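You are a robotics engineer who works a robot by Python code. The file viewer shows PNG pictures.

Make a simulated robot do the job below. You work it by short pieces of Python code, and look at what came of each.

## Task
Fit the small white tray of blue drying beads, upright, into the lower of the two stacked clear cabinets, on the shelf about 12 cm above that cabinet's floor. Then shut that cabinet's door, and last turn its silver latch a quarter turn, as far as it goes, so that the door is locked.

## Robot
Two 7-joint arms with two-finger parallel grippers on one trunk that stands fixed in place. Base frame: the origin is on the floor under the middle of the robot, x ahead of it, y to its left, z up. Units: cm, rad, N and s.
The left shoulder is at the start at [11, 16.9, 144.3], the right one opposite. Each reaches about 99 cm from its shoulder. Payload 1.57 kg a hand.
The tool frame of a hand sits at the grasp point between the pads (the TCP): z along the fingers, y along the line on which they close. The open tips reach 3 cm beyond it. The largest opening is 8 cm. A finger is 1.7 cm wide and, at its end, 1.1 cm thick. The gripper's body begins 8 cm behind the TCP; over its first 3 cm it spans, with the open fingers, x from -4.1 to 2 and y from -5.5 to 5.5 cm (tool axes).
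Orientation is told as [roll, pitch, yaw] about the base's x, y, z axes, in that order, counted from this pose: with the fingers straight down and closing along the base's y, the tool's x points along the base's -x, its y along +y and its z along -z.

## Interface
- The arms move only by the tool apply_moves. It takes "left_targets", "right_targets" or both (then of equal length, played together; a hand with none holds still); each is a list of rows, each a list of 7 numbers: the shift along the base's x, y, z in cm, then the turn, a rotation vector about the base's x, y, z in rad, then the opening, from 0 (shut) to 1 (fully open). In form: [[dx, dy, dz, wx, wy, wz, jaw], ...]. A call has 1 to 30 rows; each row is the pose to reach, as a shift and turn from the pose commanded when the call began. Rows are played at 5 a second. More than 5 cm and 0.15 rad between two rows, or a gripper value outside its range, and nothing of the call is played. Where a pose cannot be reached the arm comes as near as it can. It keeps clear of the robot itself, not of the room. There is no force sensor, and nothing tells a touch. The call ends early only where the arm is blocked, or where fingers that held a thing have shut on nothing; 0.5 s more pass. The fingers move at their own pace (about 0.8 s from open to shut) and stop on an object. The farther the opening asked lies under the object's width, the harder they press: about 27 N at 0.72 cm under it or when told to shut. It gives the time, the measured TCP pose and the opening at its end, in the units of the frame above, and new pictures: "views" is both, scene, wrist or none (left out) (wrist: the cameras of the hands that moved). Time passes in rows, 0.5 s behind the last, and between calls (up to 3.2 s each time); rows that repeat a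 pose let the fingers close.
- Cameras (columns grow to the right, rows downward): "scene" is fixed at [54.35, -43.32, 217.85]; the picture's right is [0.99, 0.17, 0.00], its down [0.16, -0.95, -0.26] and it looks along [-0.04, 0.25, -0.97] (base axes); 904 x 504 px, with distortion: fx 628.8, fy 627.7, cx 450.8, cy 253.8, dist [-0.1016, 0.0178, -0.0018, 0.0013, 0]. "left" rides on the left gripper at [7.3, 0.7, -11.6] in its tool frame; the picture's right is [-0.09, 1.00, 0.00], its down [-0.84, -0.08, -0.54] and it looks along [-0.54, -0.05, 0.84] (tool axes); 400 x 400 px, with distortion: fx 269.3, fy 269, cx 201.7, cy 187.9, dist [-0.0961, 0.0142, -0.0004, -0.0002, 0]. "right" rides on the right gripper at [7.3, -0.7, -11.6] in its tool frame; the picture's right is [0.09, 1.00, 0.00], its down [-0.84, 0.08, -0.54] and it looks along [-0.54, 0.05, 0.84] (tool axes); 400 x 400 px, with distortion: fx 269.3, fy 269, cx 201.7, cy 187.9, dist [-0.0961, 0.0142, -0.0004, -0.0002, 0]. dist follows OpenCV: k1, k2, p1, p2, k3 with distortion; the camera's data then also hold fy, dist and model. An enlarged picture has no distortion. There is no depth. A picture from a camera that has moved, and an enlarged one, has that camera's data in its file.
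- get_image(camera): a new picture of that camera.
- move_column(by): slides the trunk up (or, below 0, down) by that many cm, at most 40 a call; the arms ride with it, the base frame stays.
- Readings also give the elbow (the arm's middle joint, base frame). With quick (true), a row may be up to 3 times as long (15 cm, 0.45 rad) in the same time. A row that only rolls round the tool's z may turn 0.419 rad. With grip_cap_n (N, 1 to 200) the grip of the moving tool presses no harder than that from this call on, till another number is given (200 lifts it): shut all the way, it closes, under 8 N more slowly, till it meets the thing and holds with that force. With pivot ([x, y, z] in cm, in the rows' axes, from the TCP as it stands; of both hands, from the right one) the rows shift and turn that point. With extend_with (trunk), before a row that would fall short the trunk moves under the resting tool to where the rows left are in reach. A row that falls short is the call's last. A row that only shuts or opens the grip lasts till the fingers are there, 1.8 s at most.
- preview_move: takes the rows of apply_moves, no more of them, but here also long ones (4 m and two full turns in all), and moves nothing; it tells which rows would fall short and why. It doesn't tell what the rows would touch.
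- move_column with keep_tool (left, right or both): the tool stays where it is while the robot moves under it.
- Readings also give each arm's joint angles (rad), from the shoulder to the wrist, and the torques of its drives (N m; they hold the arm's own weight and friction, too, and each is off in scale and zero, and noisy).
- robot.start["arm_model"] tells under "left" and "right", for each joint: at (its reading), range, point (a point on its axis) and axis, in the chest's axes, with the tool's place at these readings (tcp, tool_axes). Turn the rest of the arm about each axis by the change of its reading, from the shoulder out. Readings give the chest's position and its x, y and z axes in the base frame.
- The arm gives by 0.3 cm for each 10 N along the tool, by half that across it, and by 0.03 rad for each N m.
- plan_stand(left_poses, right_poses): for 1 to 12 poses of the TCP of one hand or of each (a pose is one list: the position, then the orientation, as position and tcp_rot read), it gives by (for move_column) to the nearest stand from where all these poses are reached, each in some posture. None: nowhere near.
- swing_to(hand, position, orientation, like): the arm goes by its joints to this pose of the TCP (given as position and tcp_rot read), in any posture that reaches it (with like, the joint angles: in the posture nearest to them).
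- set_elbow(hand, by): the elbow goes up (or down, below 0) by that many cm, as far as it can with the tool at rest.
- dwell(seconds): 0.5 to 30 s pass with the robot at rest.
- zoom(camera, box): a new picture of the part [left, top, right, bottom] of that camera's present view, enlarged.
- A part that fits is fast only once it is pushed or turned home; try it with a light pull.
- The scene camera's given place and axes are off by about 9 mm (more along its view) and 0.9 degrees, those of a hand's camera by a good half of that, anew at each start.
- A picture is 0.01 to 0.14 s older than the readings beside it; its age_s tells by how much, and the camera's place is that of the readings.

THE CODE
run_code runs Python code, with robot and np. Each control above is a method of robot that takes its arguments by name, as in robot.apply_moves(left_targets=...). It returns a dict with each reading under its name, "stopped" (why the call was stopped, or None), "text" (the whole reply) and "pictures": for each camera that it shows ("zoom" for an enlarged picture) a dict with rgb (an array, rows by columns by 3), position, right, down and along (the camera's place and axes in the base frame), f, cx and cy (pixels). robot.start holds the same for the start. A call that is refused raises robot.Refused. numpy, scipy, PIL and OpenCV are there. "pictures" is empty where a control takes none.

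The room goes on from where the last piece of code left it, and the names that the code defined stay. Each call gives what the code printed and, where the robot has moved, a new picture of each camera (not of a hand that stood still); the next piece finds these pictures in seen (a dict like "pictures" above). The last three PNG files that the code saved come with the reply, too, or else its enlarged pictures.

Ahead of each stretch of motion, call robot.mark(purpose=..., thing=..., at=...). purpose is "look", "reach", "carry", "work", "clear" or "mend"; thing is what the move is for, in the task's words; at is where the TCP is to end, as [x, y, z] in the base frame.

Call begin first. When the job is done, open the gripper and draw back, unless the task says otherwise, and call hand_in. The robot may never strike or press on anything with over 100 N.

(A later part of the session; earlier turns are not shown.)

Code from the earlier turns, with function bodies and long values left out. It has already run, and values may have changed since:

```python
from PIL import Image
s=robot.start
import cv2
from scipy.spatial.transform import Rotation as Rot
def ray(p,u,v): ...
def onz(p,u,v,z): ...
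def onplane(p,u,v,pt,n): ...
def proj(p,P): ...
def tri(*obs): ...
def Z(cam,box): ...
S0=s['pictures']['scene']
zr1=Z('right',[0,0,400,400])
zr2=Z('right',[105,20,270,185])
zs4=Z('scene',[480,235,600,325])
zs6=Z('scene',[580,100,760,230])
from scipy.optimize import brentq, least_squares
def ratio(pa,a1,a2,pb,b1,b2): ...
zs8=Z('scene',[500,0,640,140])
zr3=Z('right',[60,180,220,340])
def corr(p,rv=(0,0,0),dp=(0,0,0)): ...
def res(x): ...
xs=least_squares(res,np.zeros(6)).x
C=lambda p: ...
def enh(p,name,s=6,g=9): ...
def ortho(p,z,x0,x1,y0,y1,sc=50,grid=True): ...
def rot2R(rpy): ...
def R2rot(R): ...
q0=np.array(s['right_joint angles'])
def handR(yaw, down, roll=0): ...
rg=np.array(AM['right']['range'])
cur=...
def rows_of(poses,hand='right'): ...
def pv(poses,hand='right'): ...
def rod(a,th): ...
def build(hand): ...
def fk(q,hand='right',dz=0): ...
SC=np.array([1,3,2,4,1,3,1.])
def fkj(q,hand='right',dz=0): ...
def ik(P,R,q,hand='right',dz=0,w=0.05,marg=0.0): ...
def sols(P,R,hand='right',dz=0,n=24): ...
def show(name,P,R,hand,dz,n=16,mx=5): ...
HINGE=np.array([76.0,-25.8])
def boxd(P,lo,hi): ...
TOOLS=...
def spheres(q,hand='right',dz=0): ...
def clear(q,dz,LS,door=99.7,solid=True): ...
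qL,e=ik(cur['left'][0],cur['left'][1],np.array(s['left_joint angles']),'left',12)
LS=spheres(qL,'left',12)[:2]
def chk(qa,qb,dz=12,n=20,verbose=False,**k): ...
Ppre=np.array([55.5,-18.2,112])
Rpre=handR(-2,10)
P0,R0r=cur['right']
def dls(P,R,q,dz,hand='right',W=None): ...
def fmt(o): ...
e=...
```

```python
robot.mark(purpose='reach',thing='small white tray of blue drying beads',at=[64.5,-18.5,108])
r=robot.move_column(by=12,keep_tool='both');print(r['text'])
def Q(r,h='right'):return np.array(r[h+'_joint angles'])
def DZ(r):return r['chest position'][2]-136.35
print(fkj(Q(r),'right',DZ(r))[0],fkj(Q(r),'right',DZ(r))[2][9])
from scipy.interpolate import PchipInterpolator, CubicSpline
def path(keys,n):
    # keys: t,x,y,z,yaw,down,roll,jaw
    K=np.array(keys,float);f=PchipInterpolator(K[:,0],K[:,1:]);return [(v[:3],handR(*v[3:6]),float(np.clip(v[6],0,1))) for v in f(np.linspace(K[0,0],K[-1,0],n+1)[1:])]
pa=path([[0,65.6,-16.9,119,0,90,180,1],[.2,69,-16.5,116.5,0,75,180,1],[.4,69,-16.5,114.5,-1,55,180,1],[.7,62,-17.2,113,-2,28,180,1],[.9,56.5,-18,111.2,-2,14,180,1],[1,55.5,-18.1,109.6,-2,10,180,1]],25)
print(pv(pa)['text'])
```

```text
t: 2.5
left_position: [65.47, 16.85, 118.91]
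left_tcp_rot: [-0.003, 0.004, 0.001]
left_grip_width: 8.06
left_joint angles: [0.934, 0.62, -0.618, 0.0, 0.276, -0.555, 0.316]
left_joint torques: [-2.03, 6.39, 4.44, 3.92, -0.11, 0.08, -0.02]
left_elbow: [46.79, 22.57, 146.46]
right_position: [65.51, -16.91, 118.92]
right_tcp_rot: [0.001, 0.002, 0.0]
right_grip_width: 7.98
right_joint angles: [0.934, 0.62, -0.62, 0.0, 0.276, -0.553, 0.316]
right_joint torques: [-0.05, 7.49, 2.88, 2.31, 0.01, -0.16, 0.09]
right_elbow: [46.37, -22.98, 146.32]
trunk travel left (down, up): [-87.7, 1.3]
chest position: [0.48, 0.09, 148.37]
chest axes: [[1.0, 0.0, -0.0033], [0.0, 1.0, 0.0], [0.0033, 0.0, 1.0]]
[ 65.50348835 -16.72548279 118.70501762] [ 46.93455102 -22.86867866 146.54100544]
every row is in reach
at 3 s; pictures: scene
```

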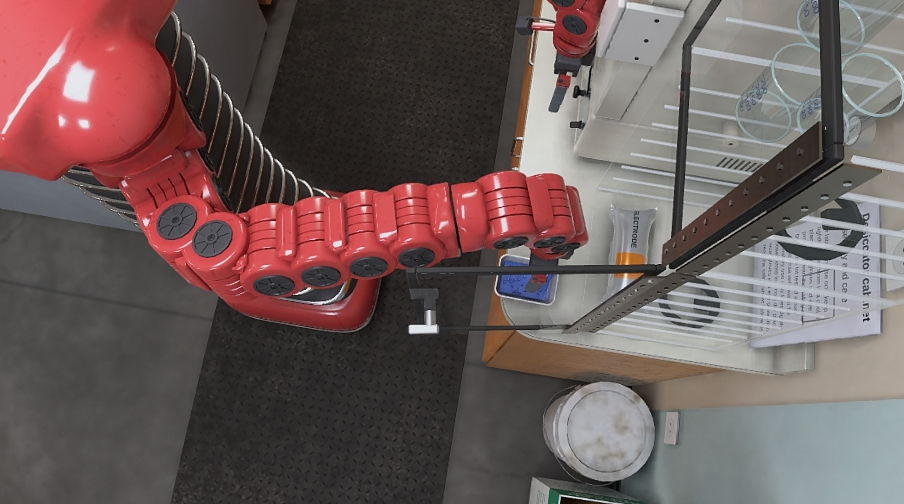

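```python
last=r
LS=spheres(Q(r,'left'),'left',12)[:2]
def sim(poses,q,every=2,dz=12,**k):
    for i,(P,R,j) in enumerate(poses):
        q2,e=dls(P,R,q,dz);d=np.abs((q2-q)*SC).max();q=q2
        if i%every==every-1 or i==len(poses)-1:print(i,np.round(P,1),q.round(2),round(e,2),'dq',round(d,2),fkj(q,'right',dz)[2][9].round(0),fmt(clear(q,dz,LS,**k)[0]))
    return q
pa=path([[0,65.6,-16.9,119,0,90,180,1],[.2,67.8,-16.9,116.8,0,77,180,1],[.42,67.8,-17,115.2,-1,57,180,1],[.7,62,-17.4,114,-2,30,180,1],[.9,56.5,-18,111.4,-2,14,180,1],[1,55.5,-18.1,109.6,-2,10,180,1]],26)
qa=sim(pa,Q(r))
pb=path([[0,55.5,-18.1,109.6,-2,10,180,1],[1,64.5,-18.4,108,-2,10,180,1]],6)
pc=path([[0,64.5,-18.4,108,-2,10,180,1],[.3,64.5,-18,116,-2,10,180,1],[.55,68,-15,122.5,-1,10,180,1],[.9,84,-12,122,0,10,180,1],[1,84.5,-12,120.5,0,10,180,1]],20)
qb=sim(pb,qa,3);qc=sim(pc,qb,solid=False)
print(pv(pa[1::2]+pb[1::2]+pc[1::2])['text'])
```

```text
1 [ 66.8 -16.9 118.1] [ 0.93  0.65 -0.63 -0.03  0.33 -0.5   0.3 ] 0.25 dq 0.11 [ 47. -23. 147.] door:2.2 cab:4.2
3 [ 67.6 -16.9 117.2] [ 0.92  0.65 -0.63 -0.04  0.31 -0.46  0.3 ] 1.36 dq 0.06 [ 47. -22. 147.] door:2.4 cab:3.2 tray:4.6
5 [ 67.8 -16.9 116.5] [ 0.91  0.65 -0.63 -0.06  0.29 -0.42  0.3 ] 3.17 dq 0.06 [ 47. -22. 146.] door:2.6 cab:2.3 tray:3.8
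7 [ 67.8 -16.9 115.9] [ 0.9   0.65 -0.63 -0.08  0.27 -0.38  0.31] 5.37 dq 0.07 [ 47. -22. 146.] door:2.8 cab:1.1 tray:3.3
9 [ 67.8 -17.  115.4] [ 0.88  0.65 -0.63 -0.1   0.25 -0.32  0.32] 7.63 dq 0.09 [ 47. -21. 145.] door:2.4 cab:-1.0 counter:4.6 tray:3.7
11 [ 67.6 -17.  115. ] [ 0.85  0.65 -0.63 -0.13  0.21 -0.25  0.36] 9.88 dq 0.11 [ 47. -21. 144.] door:2.2 cab:-3.0 counter:3.2 tray:4.8
13 [ 66.3 -17.1 114.7] [ 0.78  0.65 -0.63 -0.2   0.06 -0.12  0.53] 12.78 dq 0.23 [ 47. -19. 142.] door:2.2 cab:-4.6 counter:0.1 tray:3.5
15 [ 64.3 -17.2 114.4] [ 0.63  0.65 -0.63 -0.3  -2.07 -0.08  2.78] 14.83 dq 0.06 [ 47. -16. 139.] door:2.5 cab:-4.7 counter:-2.7 tray:-2.5
17 [ 62.2 -17.4 114. ] [ 0.59  0.65 -0.63 -0.3  -1.88 -0.11  2.64] 17.24 dq 0.11 [ 47. -14. 139.] door:3.2 cab:-5.7 counter:-1.6 tray:-2.2
19 [ 60.  -17.6 113.3] [ 0.48  0.65 -0.63 -0.3  -1.54 -0.16  2.41] 20.02 dq 0.2 [ 46. -10. 139.] door:4.8 cab:-6.2 counter:-0.3 tray:-0.1
21 [ 57.6 -17.9 112.2] [ 0.33  0.65 -0.63 -0.3  -1.26 -0.23  2.3 ] 22.97 dq 0.11 [ 45.  -5. 139.] cab:-5.2 counter:1.3 tray:2.4
23 [ 56.2 -18.  111. ] [ 0.25  0.65 -0.63 -0.3  -1.16 -0.27  2.3 ] 24.88 dq 0.05 [ 44.  -3. 139.] cab:-4.2 oven:4.9 counter:1.9 tray:2.4
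25 [ 55.5 -18.1 109.6] [ 0.22  0.65 -0.63 -0.3  -1.12 -0.29  2.31] 26.03 dq 0.01 [ 43.  -2. 139.] cab:-3.6 oven:4.3 counter:2.0 tray:2.4
2 [ 60.  -18.2 108.8] [ 0.46  0.65 -0.63 -0.3  -1.59 -0.19  2.51] 22.77 dq 0.21 [ 46. -10. 139.] cab:-7.7 counter:1.8 tray:0.6
5 [ 64.5 -18.4 108. ] [ 0.66  0.65 -0.63 -0.3  -2.3  -0.15  3.  ] 19.13 dq 0.06 [ 47. -17. 139.] door:1.4 cab:-8.8 counter:1.8 tray:-1.0
code16:14: RuntimeWarning: divide by zero encountered in scalar divide
  q=np.clip(q+dq*min(1,.05/np.abs(dq).max()),rg[:,0],rg[:,1])
1 [ 64.5 -18.4 110.7] [ 0.66  0.65 -0.63 -0.3  -2.3  -0.17  3.  ] 18.76 dq 0.02 [ 47. -16. 139.] door:1.5 cab:0.6 counter:2.2 tray:-0.6
3 [ 64.5 -18.2 113.4] [ 0.65  0.65 -0.63 -0.3  -2.29 -0.19  3.  ] 18.6 dq 0.03 [ 47. -16. 139.] door:1.9 cab:0.8 counter:2.7 tray:-0.1
5 [ 64.5 -18.  116. ] [ 0.64  0.65 -0.63 -0.3  -2.28 -0.2   3.  ] 18.64 dq 0.03 [ 47. -16. 139.] door:2.4 cab:0.6 counter:3.2 tray:0.4
7 [ 65.2 -17.1 119.2] [ 0.61  0.65 -0.63 -0.3  -2.26 -0.23  3.  ] 18.21 dq 0.04 [ 47. -15. 139.] door:3.5 cab:-0.9 counter:4.0 tray:1.2
9 [ 67.  -15.6 122. ] [ 0.57  0.65 -0.63 -0.3  -2.24 -0.25  3.  ] 16.91 dq 0.03 [ 47. -13. 139.] cab:-1.3 counter:4.9 tray:2.1
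11 [ 69.6 -14.5 122.5] [ 0.55  0.65 -0.63 -0.3  -2.24 -0.26  3.  ] 14.37 dq 0.01 [ 47. -13. 139.] cab:-1.2 tray:2.6
13 [ 75.  -13.3 122.4] [ 0.55  0.65 -0.63 -0.3  -2.25 -0.27  3.  ] 9.05 dq 0.01 [ 47. -12. 139.] cab:-0.4 tray:3.0
15 [ 80.9 -12.4 122.3] [ 0.55  0.65 -0.63 -0.3  -2.28 -0.28  3.  ] 3.61 dq 0.01 [ 46. -12. 139.] cab:0.1 tray:3.3
17 [ 84. -12. 122.] [ 0.59  0.65 -0.63 -0.28 -2.33 -0.25  3.  ] 1.04 dq 0.08 [ 47. -14. 139.] cab:0.9 tray:4.2
19 [ 84.5 -12.  120.5] [ 0.59  0.64 -0.62 -0.28 -2.33 -0.25  2.99] 0.0 dq 0.02 [ 47. -14. 139.] cab:0.0 tray:3.5
every row is in reach
at 3 s; pictures: scene
```

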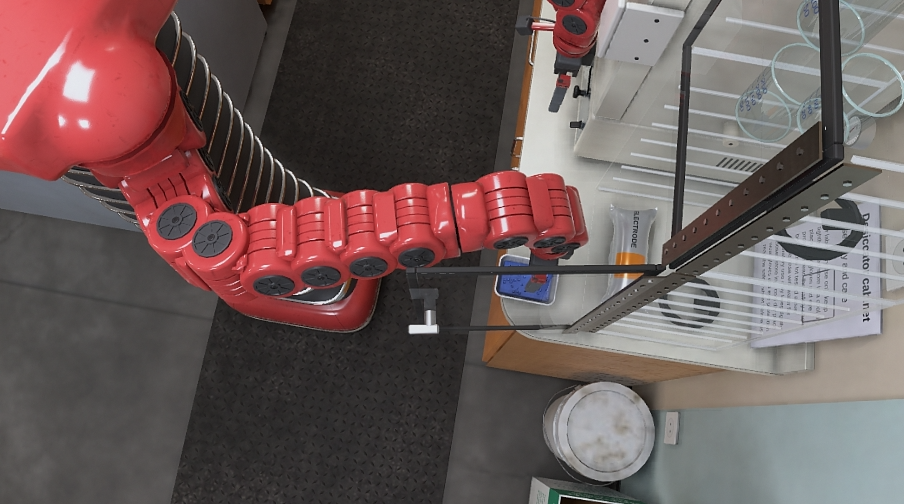

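```python
def simq(poses,q,dz=12,meth=0,**k):
    E=[];O=[];D=[]
    for P,R,j in poses:
        q2,e=dls(P,R,q,dz) if meth==0 else ik(P,R,q,dz=dz,w=.3,marg=0.0)
        D.append(np.abs((q2-q)*SC).max());q=q2;E.append(e);O.append(clear(q,dz,LS,**k)[0])
    return q.round(2),round(max(E),2),round(max(D),2),fmt({a:min(o[a] for o in O) for a in O[0]})
import warnings;warnings.filterwarnings('ignore')
for k1,k2 in [([68,-16,114.5,86],[70,-15,113.5,62]),([68,-14,114.5,86],[70,-12,113.5,62]),([69.5,-15,115,84],[71,-14,113.5,60]),([66.5,-15,114,88],[70,-13,113.5,62])]:
    p=path([[0,65.6,-16.9,119,0,90,180,1],[.16,*k1[:3],0,k1[3],180,1],[.42,*k2[:3],-1,k2[3],180,1],[.7,63,-16.5,114,-2,30,180,1],[.9,56.5,-18,111.4,-2,14,180,1],[1,55.5,-18.1,109.6,-2,10,180,1]],28)
    print(k1,k2,pv(p)['text']);print('  ',simq(p,Q(r)));print('  ',simq(p,Q(r),meth=1));print('  ',simq(p,np.array([.9,.55,-.6,.07,.1,-.6,.3])))
print(simq(pa,np.array([.9,.55,-.6,.07,.1,-.6,.3])))
```

```text
[68, -16, 114.5, 86] [70, -15, 113.5, 62] every row is in reach
   (array([ 0.22,  0.65, -0.63, -0.3 , -1.12, -0.29,  2.31]), np.float64(26.03), np.float64(1.12), 'door:2.3 cab:-6.3 oven:4.3 counter:-2.9 tray:-2.6')
   (array([ 1.13,  0.3 , -0.63, -0.3 , -2.86, -0.51,  2.47]), np.float64(16.91), np.float64(1.38), 'door:2.2 cab:-5.7 counter:-6.0 tray:-2.6')
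   (array([ 0.22,  0.65, -0.63, -0.3 , -1.12, -0.29,  2.31]), np.float64(26.03), np.float64(1.12), 'door:2.1 cab:-6.3 oven:4.3 counter:-2.9 tray:-2.6')
[68, -14, 114.5, 86] [70, -12, 113.5, 62] every row is in reach
   (array([ 0.22,  0.65, -0.63, -0.3 , -1.12, -0.29,  2.31]), np.float64(26.03), np.float64(0.95), 'door:2.6 cab:-6.3 oven:4.3 counter:-2.9 tray:-1.7')
   (array([ 1.13,  0.3 , -0.63, -0.3 , -2.86, -0.51,  2.47]), np.float64(16.91), np.float64(1.13), 'door:2.5 cab:-5.7 counter:-6.0 tray:-2.2')
   (array([ 0.22,  0.65, -0.63, -0.3 , -1.12, -0.29,  2.31]), np.float64(26.03), np.float64(0.95), 'door:2.4 cab:-6.3 oven:4.3 counter:-2.9 tray:-1.7')
[69.5, -15, 115, 84] [71, -14, 113.5, 60] every row is in reach
   (array([ 0.22,  0.65, -0.63, -0.3 , -1.12, -0.29,  2.31]), np.float64(26.03), np.float64(1.5), 'door:2.5 cab:-6.3 oven:4.3 counter:-2.6 tray:-2.4')
   (array([ 1.13,  0.3 , -0.63, -0.3 , -2.86, -0.51,  2.47]), np.float64(16.95), np.float64(1.06), 'door:2.4 cab:-5.7 counter:-6.1 tray:-2.5')
   (array([ 0.22,  0.65, -0.63, -0.3 , -1.12, -0.29,  2.31]), np.float64(26.03), np.float64(1.5), 'door:2.3 cab:-6.3 oven:4.3 counter:-2.6 tray:-2.4')
[66.5, -15, 114, 88] [70, -13, 113.5, 62] every row is in reach
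   (array([ 0.22,  0.65, -0.63, -0.3 , -1.12, -0.29,  2.31]), np.float64(26.03), np.float64(1.05), 'door:2.3 cab:-6.3 oven:4.3 counter:-2.9 tray:-2.0')
   (array([ 1.13,  0.3 , -0.63, -0.3 , -2.86, -0.51,  2.47]), np.float64(16.91), np.float64(1.11), 'door:2.3 cab:-5.7 counter:-6.0 tray:-2.2')
   (array([ 0.22,  0.65, -0.63, -0.3 , -1.12, -0.29,  2.31]), np.float64(26.03), np.float64(1.05), 'door:2.1 cab:-6.3 oven:4.3 counter:-2.9 tray:-2.0')
(array([ 0.16, -0.15, -0.36,  0.57,  0.46, -0.22, -1.12]), np.float64(0.01), np.float64(0.28), 'door:1.8 cab:4.4 counter:2.7 tray:0.7 trunk:-6.8')
at 3 s; pictures: scene
```

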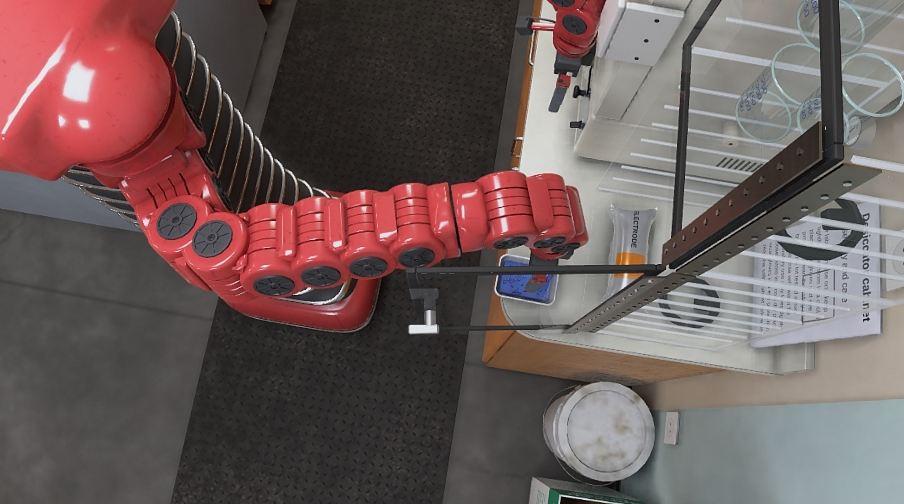

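```python
def go(poses,hand='right',**k):
    global last
    r=robot.apply_moves(**{hand+'_targets':rows_of(poses,hand)},**k);last=r
    P=np.array(r[hand+'_position']);R=rot2R(r[hand+'_tcp_rot'])
    eP=P-poses[-1][0];eR=Rot.from_matrix(R@poses[-1][1].T).as_rotvec()
    if r['stopped'] or np.linalg.norm(eP)>1.5: cur[hand]=(P,R);print('!!! RESYNC',r['stopped'])
    else: cur[hand]=(np.array(poses[-1][0],float),poses[-1][1])
    print('\n'.join(l for l in r['text'].split('\n') if not l.startswith(('left_j','left_g','left_t','chest axes','trunk travel'))));print('err',eP.round(2),eR.round(3))
    return r
cur['right']=(np.array([65.55,-16.9,118.95]),handR(0,90,180))
r=go(pa[:16])
```

```text
t: 6.9
left_position: [65.47, 16.89, 119.06]
left_elbow: [46.98, 23.07, 146.47]
right_position: [63.91, -17.09, 114.21]
right_tcp_rot: [0.002, -0.913, -0.033]
right_grip_width: 7.98
right_joint angles: [0.049, 0.063, -0.518, 0.585, -0.707, -0.456, -0.67]
right_joint torques: [-0.36, 8.71, -1.2, 0.9, 0.8, 0.27, 0.07]
right_elbow: [29.58, -4.91, 122.76]
right joints allow a turn about the tool's z of: [3.665, -3.84]
chest position: [0.4, 0.1, 148.35]
err [-0.34  0.15 -0.23] [ 0.001 -0.002  0.001]
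at 7 s; pictures: scene, right
```

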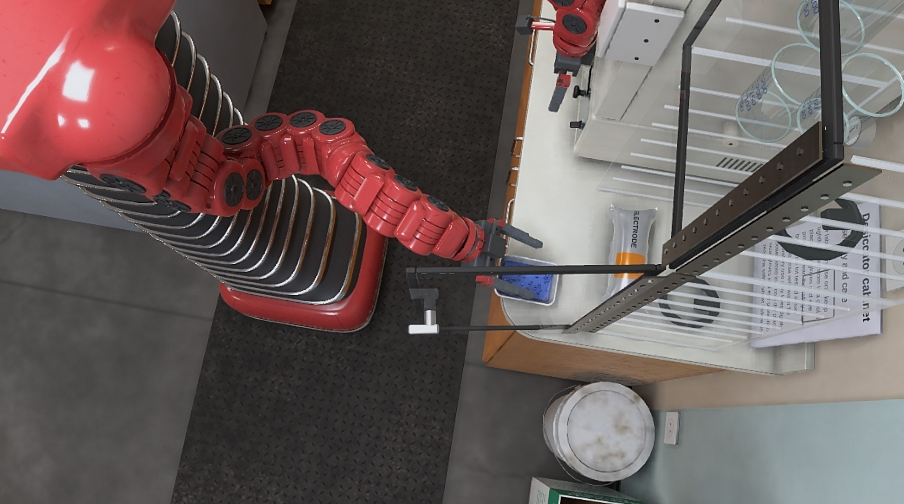

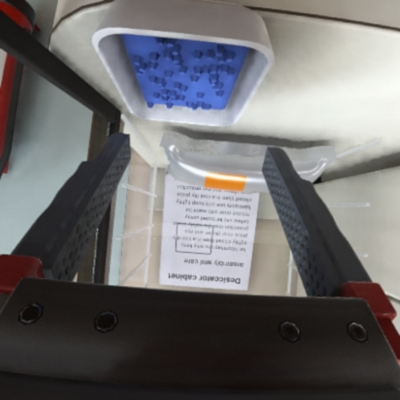

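```python
r1=last
def up(p,name,k=2,flip=False):
    im=Image.fromarray(p['rgb']);im=im.resize((im.width*k,im.height*k),Image.BICUBIC)
    im.save(name)
w1=Z('right',[0,0,400,400]);w1a=Z('right',[85,0,285,140]);w1b=Z('right',[280,110,400,290]);w1c=Z('right',[90,110,250,290]);s1a=Z('scene',[465,210,575,315])
print({a:b for a,b in w1a.items() if a!='rgb'})
up(w1a,'a.png');up(w1b,'b.png');up(w1c,'c.png')
```

```text
{'position': array([ 50.41, -17.39, 115.62]), 'right': array([-0.0229,  0.9972, -0.0708]), 'down': array([0.0859, 0.0725, 0.9937]), 'along': array([ 0.9961,  0.0167, -0.0873]), 'f': 505.4, 'cx': 234.2, 'cy': 433.8, 'age_s': 0.042}
at 7 s; pictures: a.png, b.png, c.png
```

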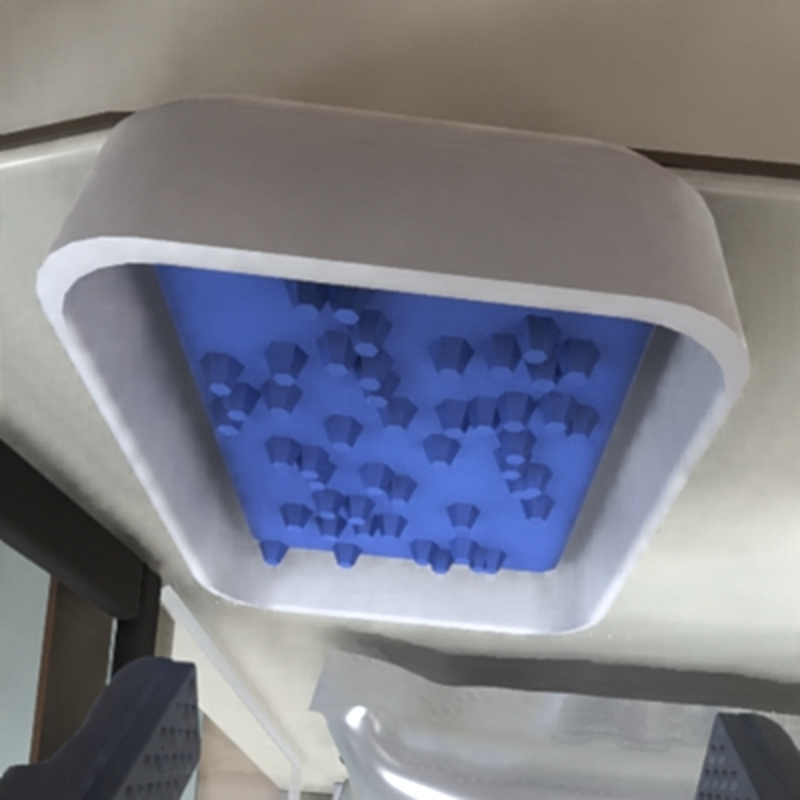

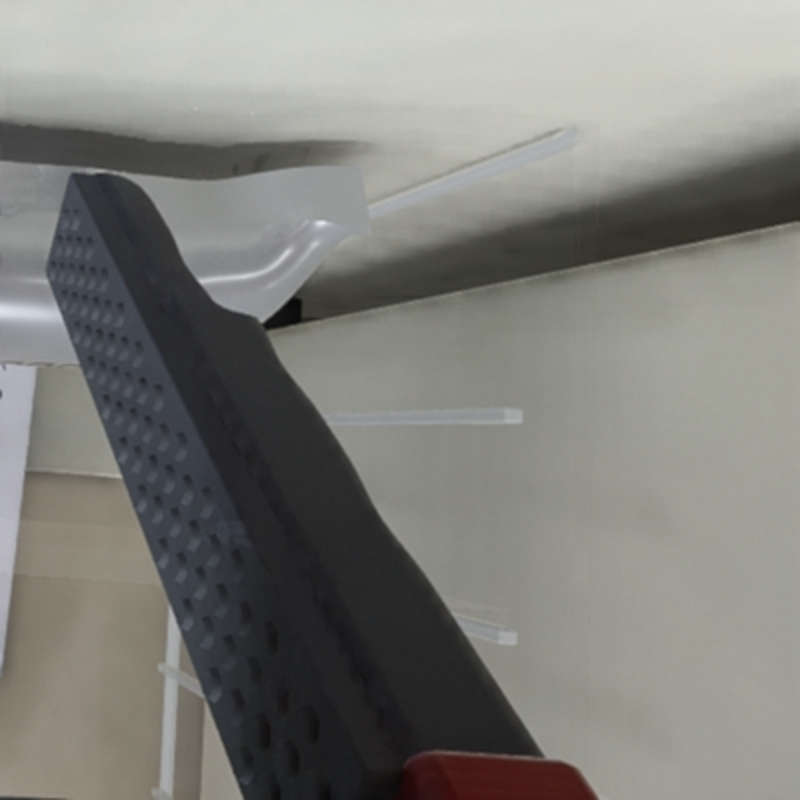

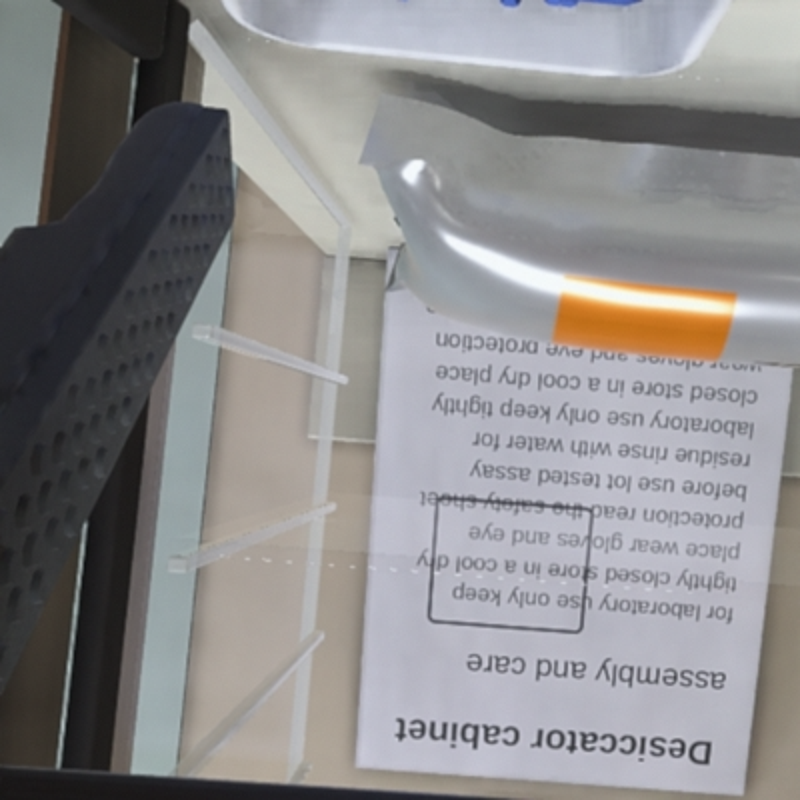

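```python
def corrW(p,x):
    # correction in camera frame
    B=np.array([p['right'],p['down'],p['along']]).T
    return corr(p,B@x[:3],B@x[3:])
def toolpt(r,v,h='right'): return np.array(r[h+'_position'])+rot2R(r[h+'_tcp_rot'])@np.array(v)
OBS={
 'b1':[('w',zr2,115,328),('s',zs4,491,354),('w',w1a,273/2,562/2)],
 'b2':[('w',zr2,152,327),('s',zs4,490,311),('w',w1a,346/2,565/2)],
 'b3':[('w',zr2,124,164),('s',zs4,302,315),('w',w1a,220/2,386/2)],
 'b4':[('w',zr2,120,198),('s',zs4,335,324),('w',w1a,229/2,429/2)],
 'b5':[('w',zr2,151,156),('s',zs4,294,286),('w',w1a,283/2,378/2)],
 'b6':[('w',zr2,181,111),('s',zs4,253,249),('w',w1a,346/2,316/2)],
 'glueL':[('w',zr1,336,217),('s',zs6,168,347),('w',w1b,570/2,137/2)],
 'glueR':[('w',zr3,148,58),('w',w1c,196/2,30/2)],
 'rail1':[('s',zs6,224,310),('w',w1b,513/2,416/2)],
 'rail2':[('s',zs6,257,266),('w',w1b,508/2,638/2)],
 'bagL':[('s',zs6,216,408),('w',w1b,371/2,232/2)],
 'bagR':[('w',zr3,221,133),('w',w1c,361/2,162/2)],
}
KN=[('s',zs4,393,320,toolpt(s,[0,-5.1,3]),.2),('s',zs8,387,406,toolpt(s,[0,-5.13,3],'left'),.2),
    ('w',w1b,(72+48)/4,(175+265)/4,toolpt(r1,[0,3.99,3]),.08),('w',w1c,(230+234)/4,(110+205)/4,toolpt(r1,[0,-3.99,3]),.08)]
def BA():
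    global xs,xw,PT
    names=list(OBS);X0=np.array([tri(*[(C(p) if k=='s' else p,u,v) for k,p,u,v in OBS[n]])[0] for n in names])
    def f(x):
        a,b=x[:6],x[6:12];X=x[12:].reshape(-1,3);r=[a[:3]/.009,a[3:]/.6,b[:3]/.006,b[3:]/.3]
        def e(k,p,u,v,P,sg):
            o,d=ray(corr(p,a[:3],a[3:]) if k=='s' else corrW(p,b),u,v);return np.cross(d,P-o)/sg
        for n,P in zip(names,X):
            for k,p,u,v in OBS[n]: r.append(e(k,p,u,v,P,.1))
        for k,p,u,v,P,sg in KN:r.append(e(k,p,u,v,P,sg))
        return np.concatenate(r)
    o=least_squares(f,np.r_[xs,np.zeros(6),X0.ravel()]);xs=o.x[:6];xw=o.x[6:12];PT=dict(zip(names,o.x[12:].reshape(-1,3)))
    print('scene',xs.round(4),'wrist',xw.round(4));print(np.linalg.norm(o.fun[12:].reshape(-1,3),axis=1).round(1))
    for n in names:print(n,PT[n].round(2))
BA()
Wc=lambda p:corrW(p,xw)
for z in (108.8,109.2,109.6):
    print(z,'top view near rim',onz(Wc(zr2),200,60,z).round(2),'far',onz(Wc(zr2),170,371,z).round(2),'| front view near',onz(Wc(w1a),200,263/2,z).round(2),'far',onz(Wc(w1a),200,623/2,z).round(2))
print('shelf edge',[onplane(Wc(w1c),u/2,v/2,[PT['rail2'][0],0,0],[1,0,0]).round(2) for u,v in[(178,565),(250,560),(670,588),(250,545)]],onplane(Wc(w1b),503/2,612/2,[PT['rail2'][0],0,0],[1,0,0]))
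Image.fromarray(ortho(Wc(zr2),109.2,58,72,-24,-13,60)).save('o1.png');Image.fromarray(ortho(Wc(w1a),109.2,58,72,-24,-13,60)).save('o2.png');up(s1a,'o3.png',1)
```

```text
scene [-0.0052 -0.0091 -0.0114  0.5221 -0.3026  0.1393] wrist [-0.003   0.0015 -0.0019  0.2636  0.2692  0.0495]
[0.3 0.1 0.4 0.6 0.3 0.3 0.6 0.3 0.5 0.5 0.1 0.3 0.7 0.2 0.5 0.5 0.2 0.5
 0.5 0.4 0.2 0.2 0.2 0.2 0.2 0.  0.  0.2 0.2 0.2 0.2 0.9 1.  0.9 1.2]
b1 [ 69.46 -20.89 108.66]
b2 [ 69.27 -19.48 108.66]
b3 [ 63.36 -20.57 108.63]
b4 [ 64.46 -20.69 108.65]
b5 [ 62.99 -19.67 108.65]
b6 [ 61.53 -18.72 108.7 ]
glueL [ 76.77   1.87 107.14]
glueR [ 76.83 -25.11 106.95]
rail1 [ 77.84   1.33 114.  ]
rail2 [ 77.89   1.32 119.44]
bagL [ 78.93  -1.79 109.4 ]
bagR [ 79.05 -21.4  109.23]
108.8 top view near rim [ 60.02 -18.15 108.8 ] far [ 71.12 -18.65 108.8 ] | front view near [ 60.42 -18.09 108.8 ] far [ 72.06 -18.59 108.8 ]
109.2 top view near rim [ 59.99 -18.13 109.2 ] far [ 70.89 -18.62 109.2 ] | front view near [ 59.85 -18.03 109.2 ] far [ 70.84 -18.5  109.2 ]
109.6 top view near rim [ 59.96 -18.12 109.6 ] far [ 70.66 -18.6  109.6 ] | front view near [ 59.29 -17.98 109.6 ] far [ 69.62 -18.42 109.6 ]
shelf edge [array([ 77.89, -24.64, 119.27]), array([ 77.89, -23.  , 119.04]), array([ 77.89, -13.22, 119.  ]), array([ 77.89, -23.03, 118.7 ])] [ 77.89273888   1.17712877 118.81550099]
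at 7 s; pictures: o1.png, o2.png, o3.png
```

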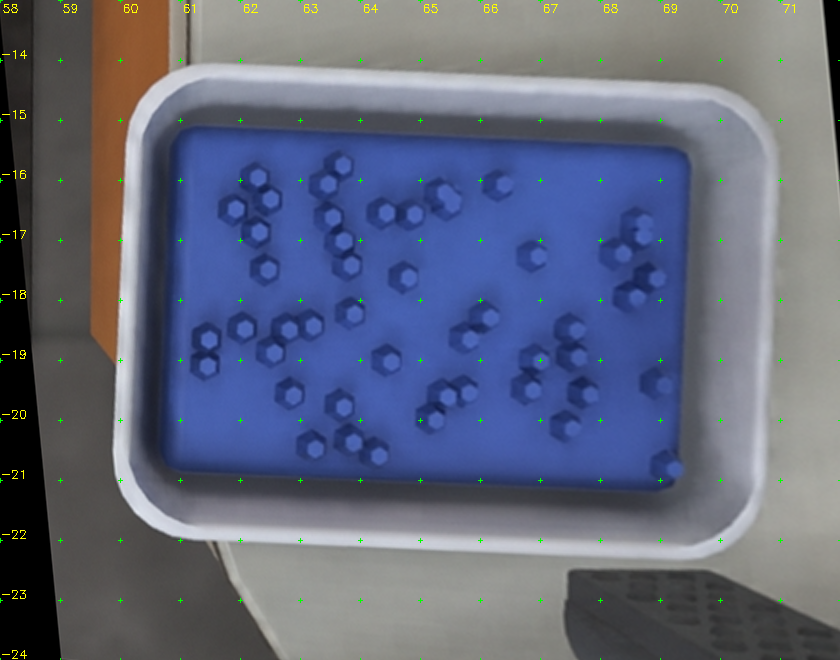

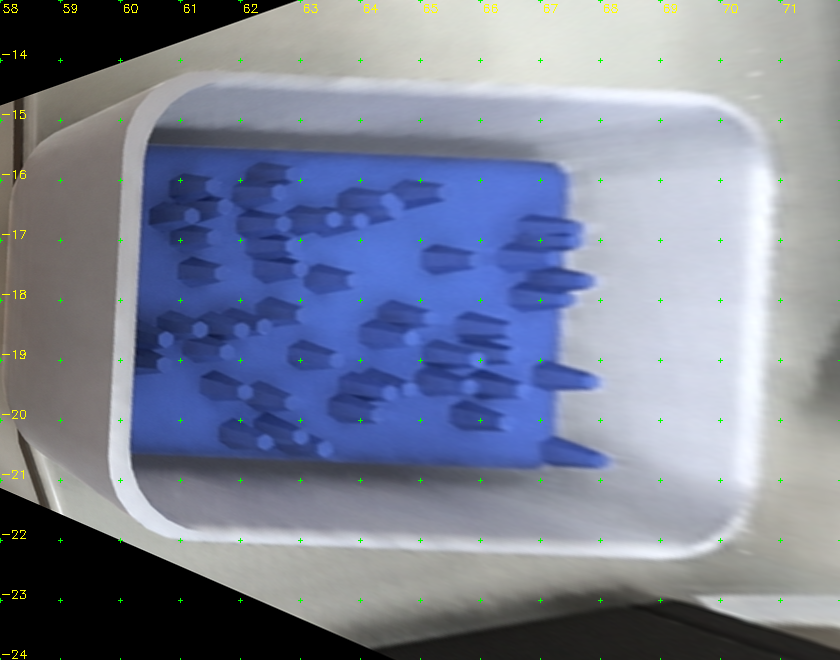

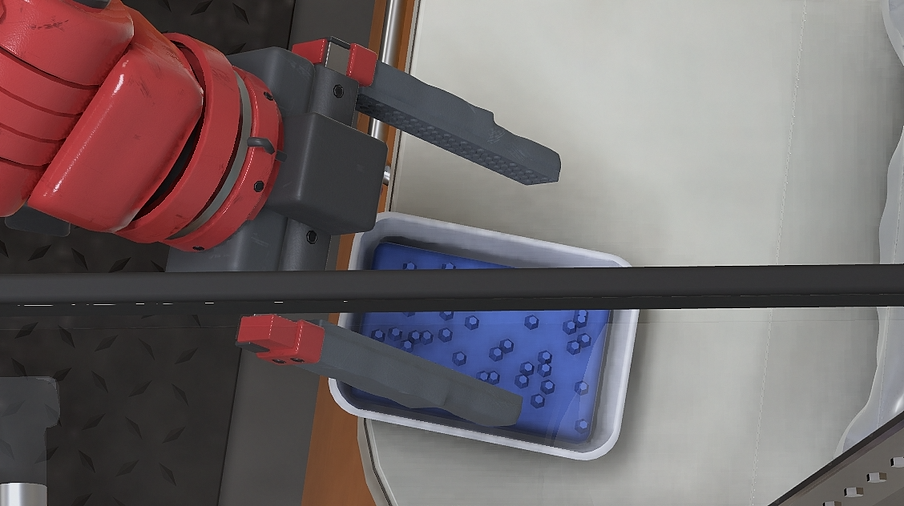

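```python
def ang(R):
    z=R[:,2];yaw=np.degrees(np.arctan2(z[1],z[0]));dn=np.degrees(np.arcsin(-z[2]));M=handR(yaw,dn,180).T@R
    return [yaw,dn,180+np.degrees(np.arctan2(M[1,0],M[0,0]))]
def K0(j): return [0,*cur['right'][0],*ang(cur['right'][1]),j]
print(K0(1))
p=path([K0(1),[.3,60.8,-17.6,113.6,-2.3,26,180,1],[.7,56.6,-17.95,110.8,-2.3,11,180,1],[1,56.2,-18.0,108.4,-2.3,5,180,1]],12)
t=pv(p)['text'];print(t,simq(p,Q(last)))
if t.startswith('every'): r2=go(p)
```

```text
[0, np.float64(64.2501457276821), np.float64(-17.243197555477924), np.float64(114.43854185889329), np.float64(-1.8529420728394594), np.float64(37.82349997032977), np.float64(180.0), 1]
every row is in reach (array([ 0.13, -0.13, -0.15,  0.53,  0.6 , -0.11, -0.89]), np.float64(0.01), np.float64(0.16), 'door:3.6 counter:1.5 tray:0.1 trunk:-5.7')
t: 9.8
left_position: [65.47, 16.86, 119.06]
left_elbow: [46.73, 23.02, 146.47]
right_position: [55.98, -17.86, 108.36]
right_tcp_rot: [0.012, -1.485, -0.048]
right_grip_width: 7.98
right_joint angles: [0.112, -0.133, -0.112, 0.522, 0.583, -0.087, -0.784]
right_joint torques: [-0.81, 3.87, -0.22, 3.72, 0.22, 0.39, 0.06]
right_elbow: [12.08, -13.18, 108.54]
right joints allow a turn about the tool's z of: [4.887, -4.887]
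chest position: [0.26, 0.09, 148.4]
err [-0.22  0.14 -0.04] [ 0.001 -0.002  0.004]
at 10 s; pictures: scene, right
```

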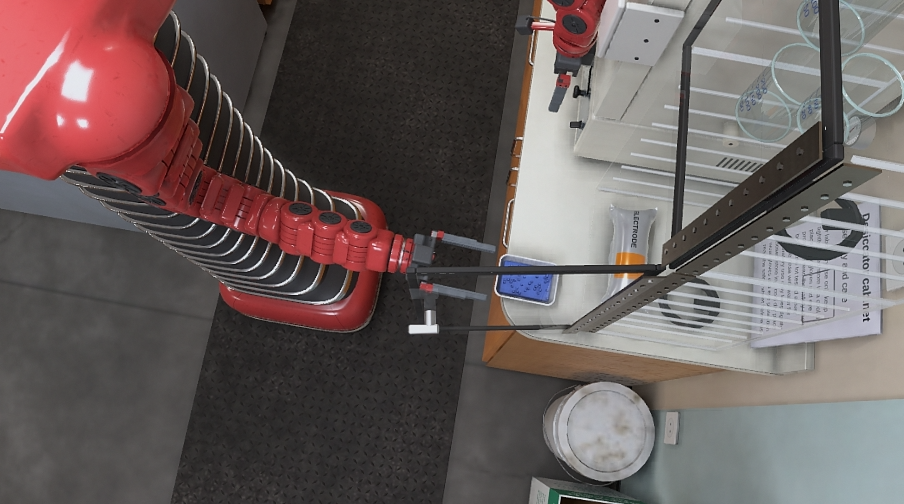

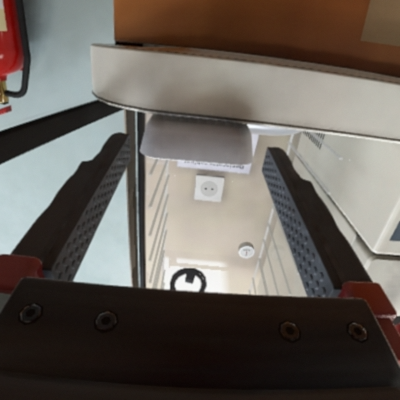

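```python
w2a=Z('right',[105,70,295,220]);s2a=Z('scene',[465,225,565,315]);w2b=Z('right',[120,150,320,300])
up(w2a,'a.png');up(w2b,'b.png')
def dots(p,Ps,name,k=1,col=(0,255,0)):
    im=cv2.resize(p['rgb'],None,fx=k,fy=k,interpolation=cv2.INTER_CUBIC)
    for u,v in proj(p,Ps): cv2.circle(im,(int(round((u+.5)*k-.5)),int(round((v+.5)*k-.5))),2,col,-1)
    Image.fromarray(im).save(name)
tips=[toolpt(r2,[a,b,3]) for a in(-.85,.85) for b in(-3.99,3.99)];print(np.round(tips,2))
print(proj(Wc(w2a),tips)*2)
Image.fromarray(ortho(C(s2a),109.1,54,72,-24,-12,50)).save('c.png')
```

```text
[[ 58.9  -21.96 108.95]
 [ 59.18 -13.98 108.95]
 [ 58.75 -21.95 107.25]
 [ 59.04 -13.98 107.26]]
[[123.34569841 468.05047038]
 [645.54371813 510.82063742]
 [117.798144   361.34663472]
 [670.15076906 409.38054317]]
at 10 s; pictures: a.png, b.png, c.png
```

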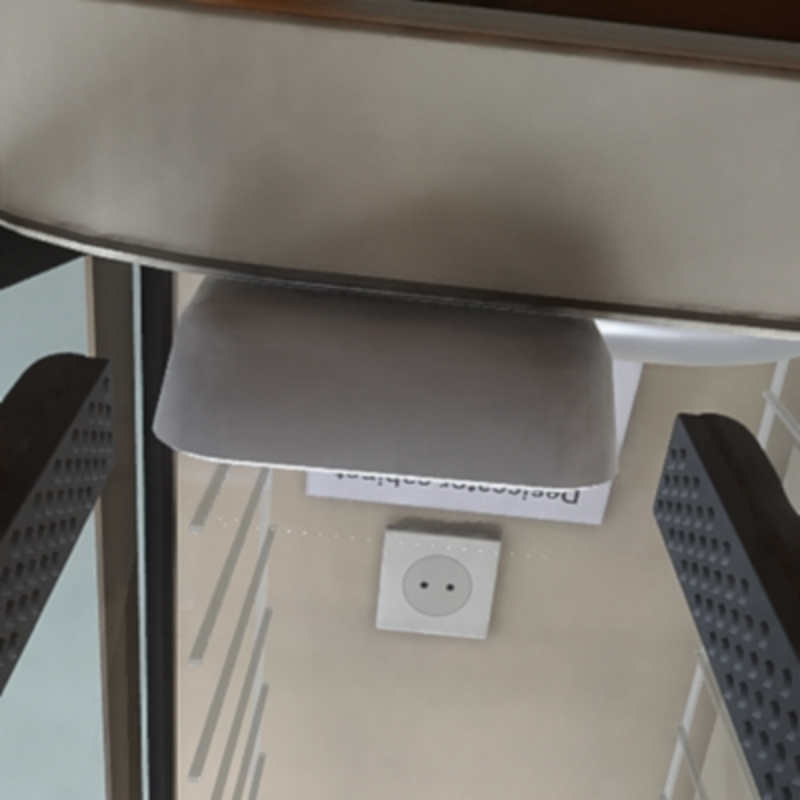

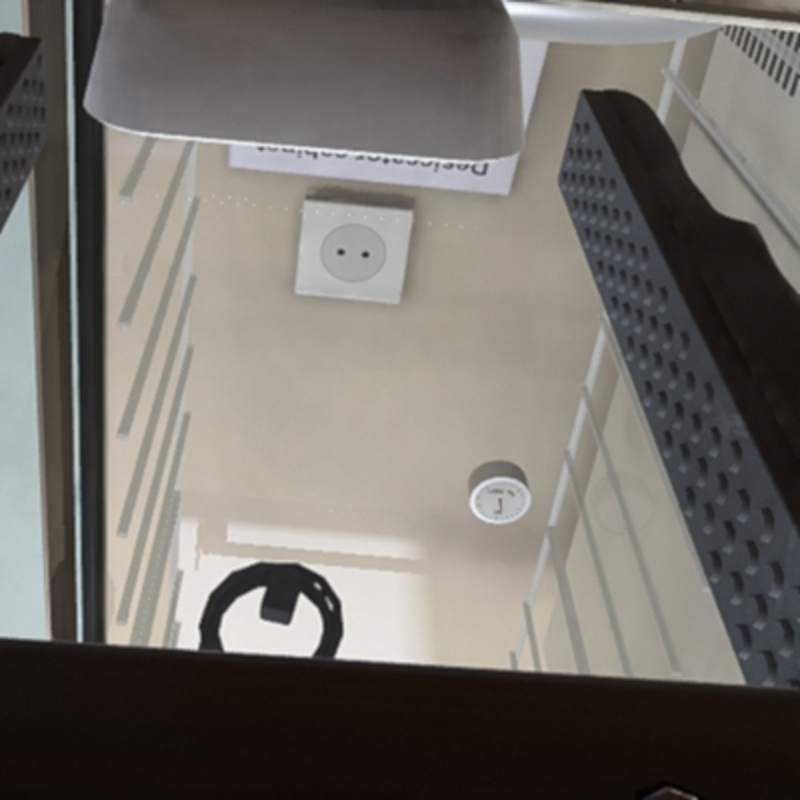

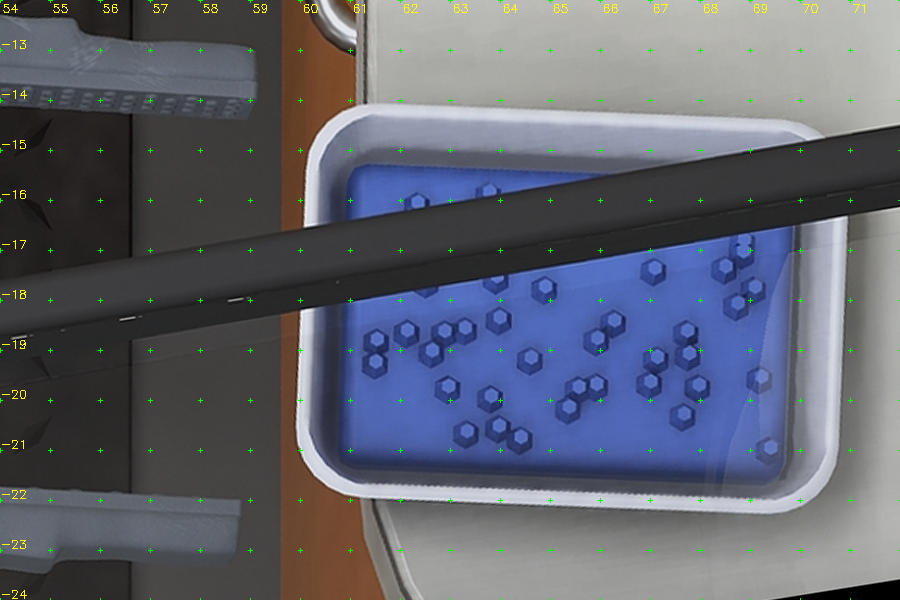

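```python
for x in (60.8,61.1,61.4,61.7):
    X=lambda p,u,v:onplane(Wc(p),u/2,v/2,[x,0,0],[1,0,0]).round(2)
    print(x,'low view dark lo/hi/sil',X(w2a,700,312),X(w2a,700,322),X(w2a,700,330),'| high view',X(w1a,750,155),X(w1a,750,172),X(w1a,750,190))
print('top view',onz(Wc(zr2),360,109,106.2),onz(Wc(zr2),360,121,106.2))
print('rim',onplane(Wc(w2a),390/2,475/2,[59.95,0,0],[1,0,0]), onplane(Wc(w1a),200,255/2,[59.95,0,0],[1,0,0]))
print('tray bottom edge',tri((Wc(w2a),400/2,291/2),(Wc(w1a),400/2,112/2)))
print('shelf',onplane(Wc(w2a),350/2,536/2,[77.9,0,0],[1,0,0]),tri((Wc(w2a),197/2,527/2),(Wc(w1c),178/2,565/2)))
```

```text
60.8 low view dark lo/hi/sil [ 60.8  -13.39 106.22] [ 60.8  -13.36 106.37] [ 60.8  -13.33 106.5 ] | high view [ 60.8  -14.4  106.94] [ 60.8  -14.39 107.13] [ 60.8  -14.38 107.34]
61.1 low view dark lo/hi/sil [ 61.1  -13.31 106.29] [ 61.1  -13.28 106.44] [ 61.1  -13.25 106.57] | high view [ 61.1  -14.33 106.68] [ 61.1  -14.32 106.88] [ 61.1 -14.3 107.1]
61.4 low view dark lo/hi/sil [ 61.4  -13.23 106.36] [ 61.4  -13.2  106.51] [ 61.4  -13.17 106.64] | high view [ 61.4  -14.25 106.42] [ 61.4  -14.24 106.63] [ 61.4  -14.23 106.85]
61.7 low view dark lo/hi/sil [ 61.7  -13.16 106.42] [ 61.7  -13.12 106.59] [ 61.7  -13.09 106.72] | high view [ 61.7  -14.17 106.16] [ 61.7  -14.16 106.37] [ 61.7  -14.15 106.6 ]
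top view [ 61.19071011 -12.44983635 106.2       ] [ 61.57927309 -12.36916317 106.2       ]
rim [ 59.95       -17.96098679 109.08392883] [ 59.95       -18.04759378 109.04897519]
tray bottom edge (array([ 61.18, -18.19, 106.45]), [0.11, 0.11])
shelf [ 77.9        -19.22196199 118.91727272] (array([ 78.19, -24.65, 119.29]), [0.07, 0.07])
at 10 s; pictures: none, as the robot has not moved
```

```python
p=path([K0(1),[.25,58.2,-18.08,107.98,-2.4,5,180,1],[1,65.0,-18.35,107.96,-2.4,5,180,1]],10)
t=pv(p)['text'];print(t)
if t.startswith('every'): r3=go(p)
s3a=Z('scene',[465,225,565,315]);Image.fromarray(ortho(C(s3a),109.1,54,72,-24,-12,50)).save('c.png')
```

```text
every row is in reach
t: 12.4
left_position: [65.5, 16.86, 119.04]
left_elbow: [46.76, 22.9, 146.27]
right_position: [64.77, -18.34, 107.77]
right_tcp_rot: [-0.001, -1.486, -0.037]
right_grip_width: 7.98
right_joint angles: [0.157, -0.033, -0.117, 0.442, 0.539, -0.08, -0.773]
right_joint torques: [-0.68, 4.18, -0.38, 1.48, 0.19, -0.45, 0.08]
right_elbow: [20.87, -13.81, 108.13]
right joints allow a turn about the tool's z of: [5.061, -5.061]
chest position: [0.34, 0.18, 148.33]
err [-0.23  0.01 -0.19] [-0.    -0.002  0.004]
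at 12 s; pictures: scene, right, c.png
```

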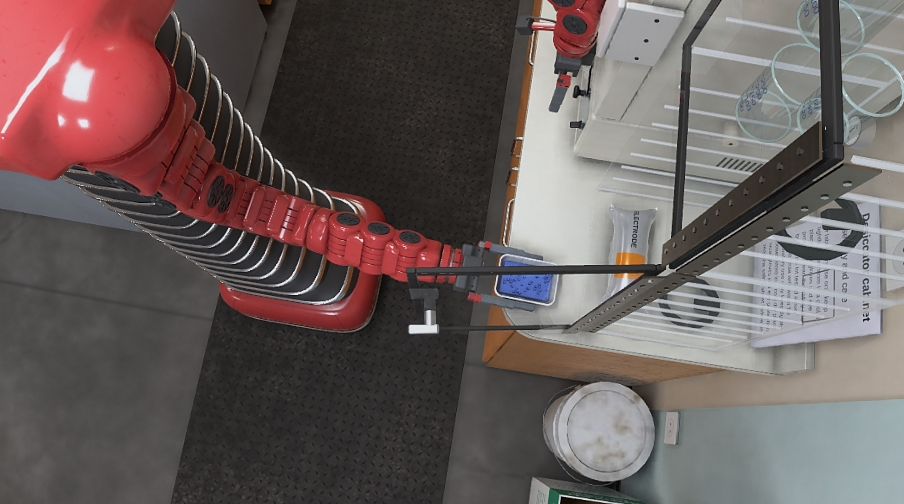

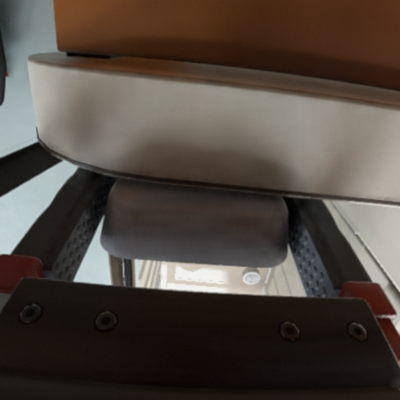

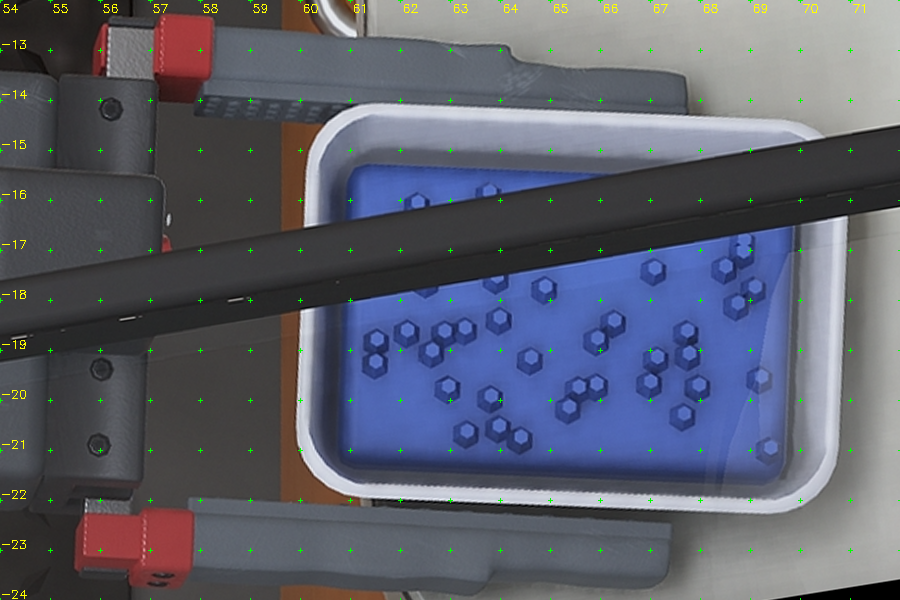

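```python
P,R=cur['right']
r4=go([(P,R,0.0)],grip_cap_n=18)
s4a=Z('scene',[465,225,565,315]);Image.fromarray(ortho(C(s4a),109.1,54,72,-24,-12,50)).save('c.png')
pc=path([K0(0),[.1,65.0,-18.35,109.5,-2.4,5,180,0],[.6,66,-16,119.5,-1.2,5,180,0],[1,70,-13.5,122.2,0,5,180,0]],14)
print(pv(pc)['text'],simq(pc,Q(last),solid=False))
```

```text
t: 13.2
left_position: [65.46, 16.88, 119.06]
left_elbow: [46.76, 22.9, 146.27]
right_position: [64.75, -18.26, 107.81]
right_tcp_rot: [-0.003, -1.485, -0.041]
right_grip_width: 7.5
right_joint angles: [0.159, -0.033, -0.127, 0.442, 0.524, -0.079, -0.778]
right_joint torques: [0.67, 4.54, 0.03, 1.42, 0.15, 0.08, 0.15]
right_elbow: [20.79, -13.54, 108.35]
right joints allow a turn about the tool's z of: [5.061, -5.061]
chest position: [0.45, -0.02, 148.41]
err [-0.25  0.09 -0.15] [-0.    -0.001 -0.002]
every row is in reach (array([ 0.13,  0.03, -0.47,  0.51, -0.1 , -0.23, -0.86]), np.float64(0.01), np.float64(0.09), 'door:2.2 counter:1.2 tray:-0.8 trunk:-0.1')
at 13 s; pictures: scene, right, c.png
```

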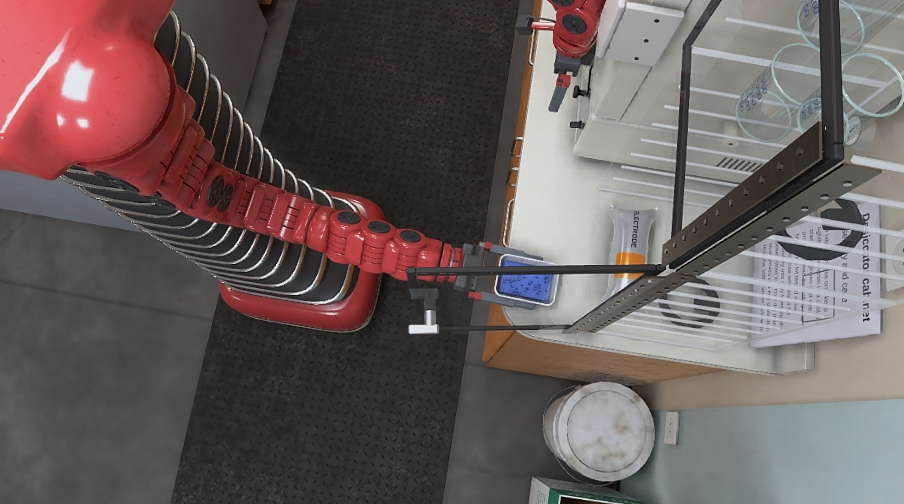

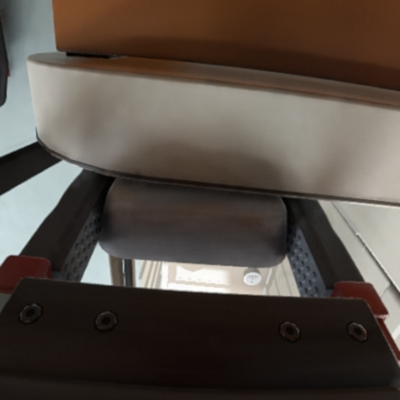

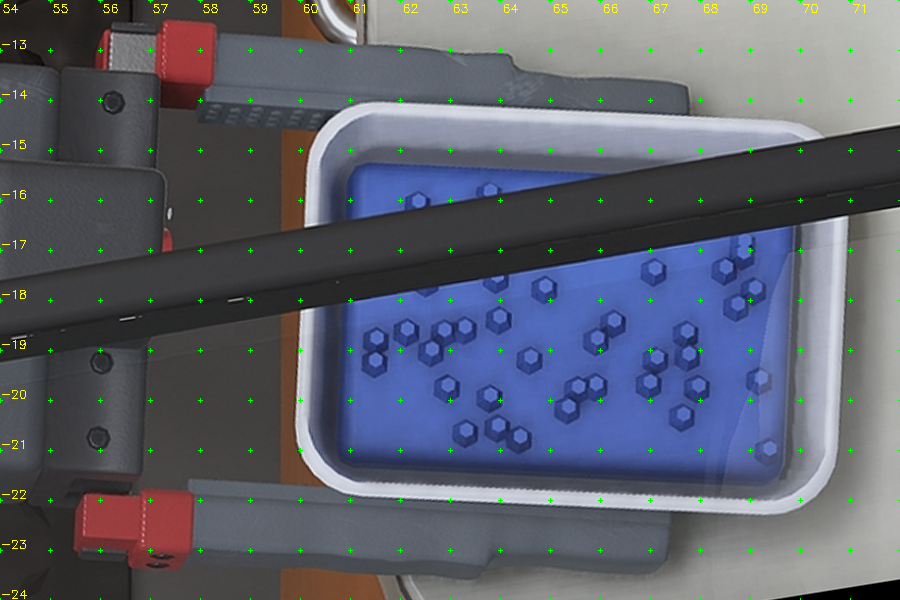

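```python
w4=Z('right',[0,0,400,400])
robot.mark(purpose='carry',thing='small white tray of blue drying beads',at=[85,-12,120.3])
r5=go(pc)
w5=Z('right',[0,0,400,400]);w5a=Z('right',[80,60,320,300]);up(w5a,'a.png');up(w5,'b.png')
s5a=Z('scene',[500,180,620,300]);Image.fromarray(ortho(C(s5a),123.4,61,80,-20,-7,45)).save('c.png')
```

```text
t: 16.6
left_position: [65.49, 16.88, 119.05]
left_elbow: [46.76, 22.9, 146.27]
right_position: [69.82, -13.49, 122.07]
right_tcp_rot: [-0.013, -1.48, 0.016]
right_grip_width: 7.5
right_joint angles: [0.131, 0.024, -0.469, 0.515, -0.08, -0.232, -0.874]
right_joint torques: [-1.05, 9.95, -2.28, 2.62, 1.03, 1.01, 0.03]
right_elbow: [28.12, -5.34, 118.36]
right joints allow a turn about the tool's z of: [4.189, -4.189]
chest position: [0.47, 0.05, 148.32]
err [-0.18  0.01 -0.13] [-0.001  0.004  0.003]
at 17 s; pictures: scene, right, a.png, b.png, c.png
```

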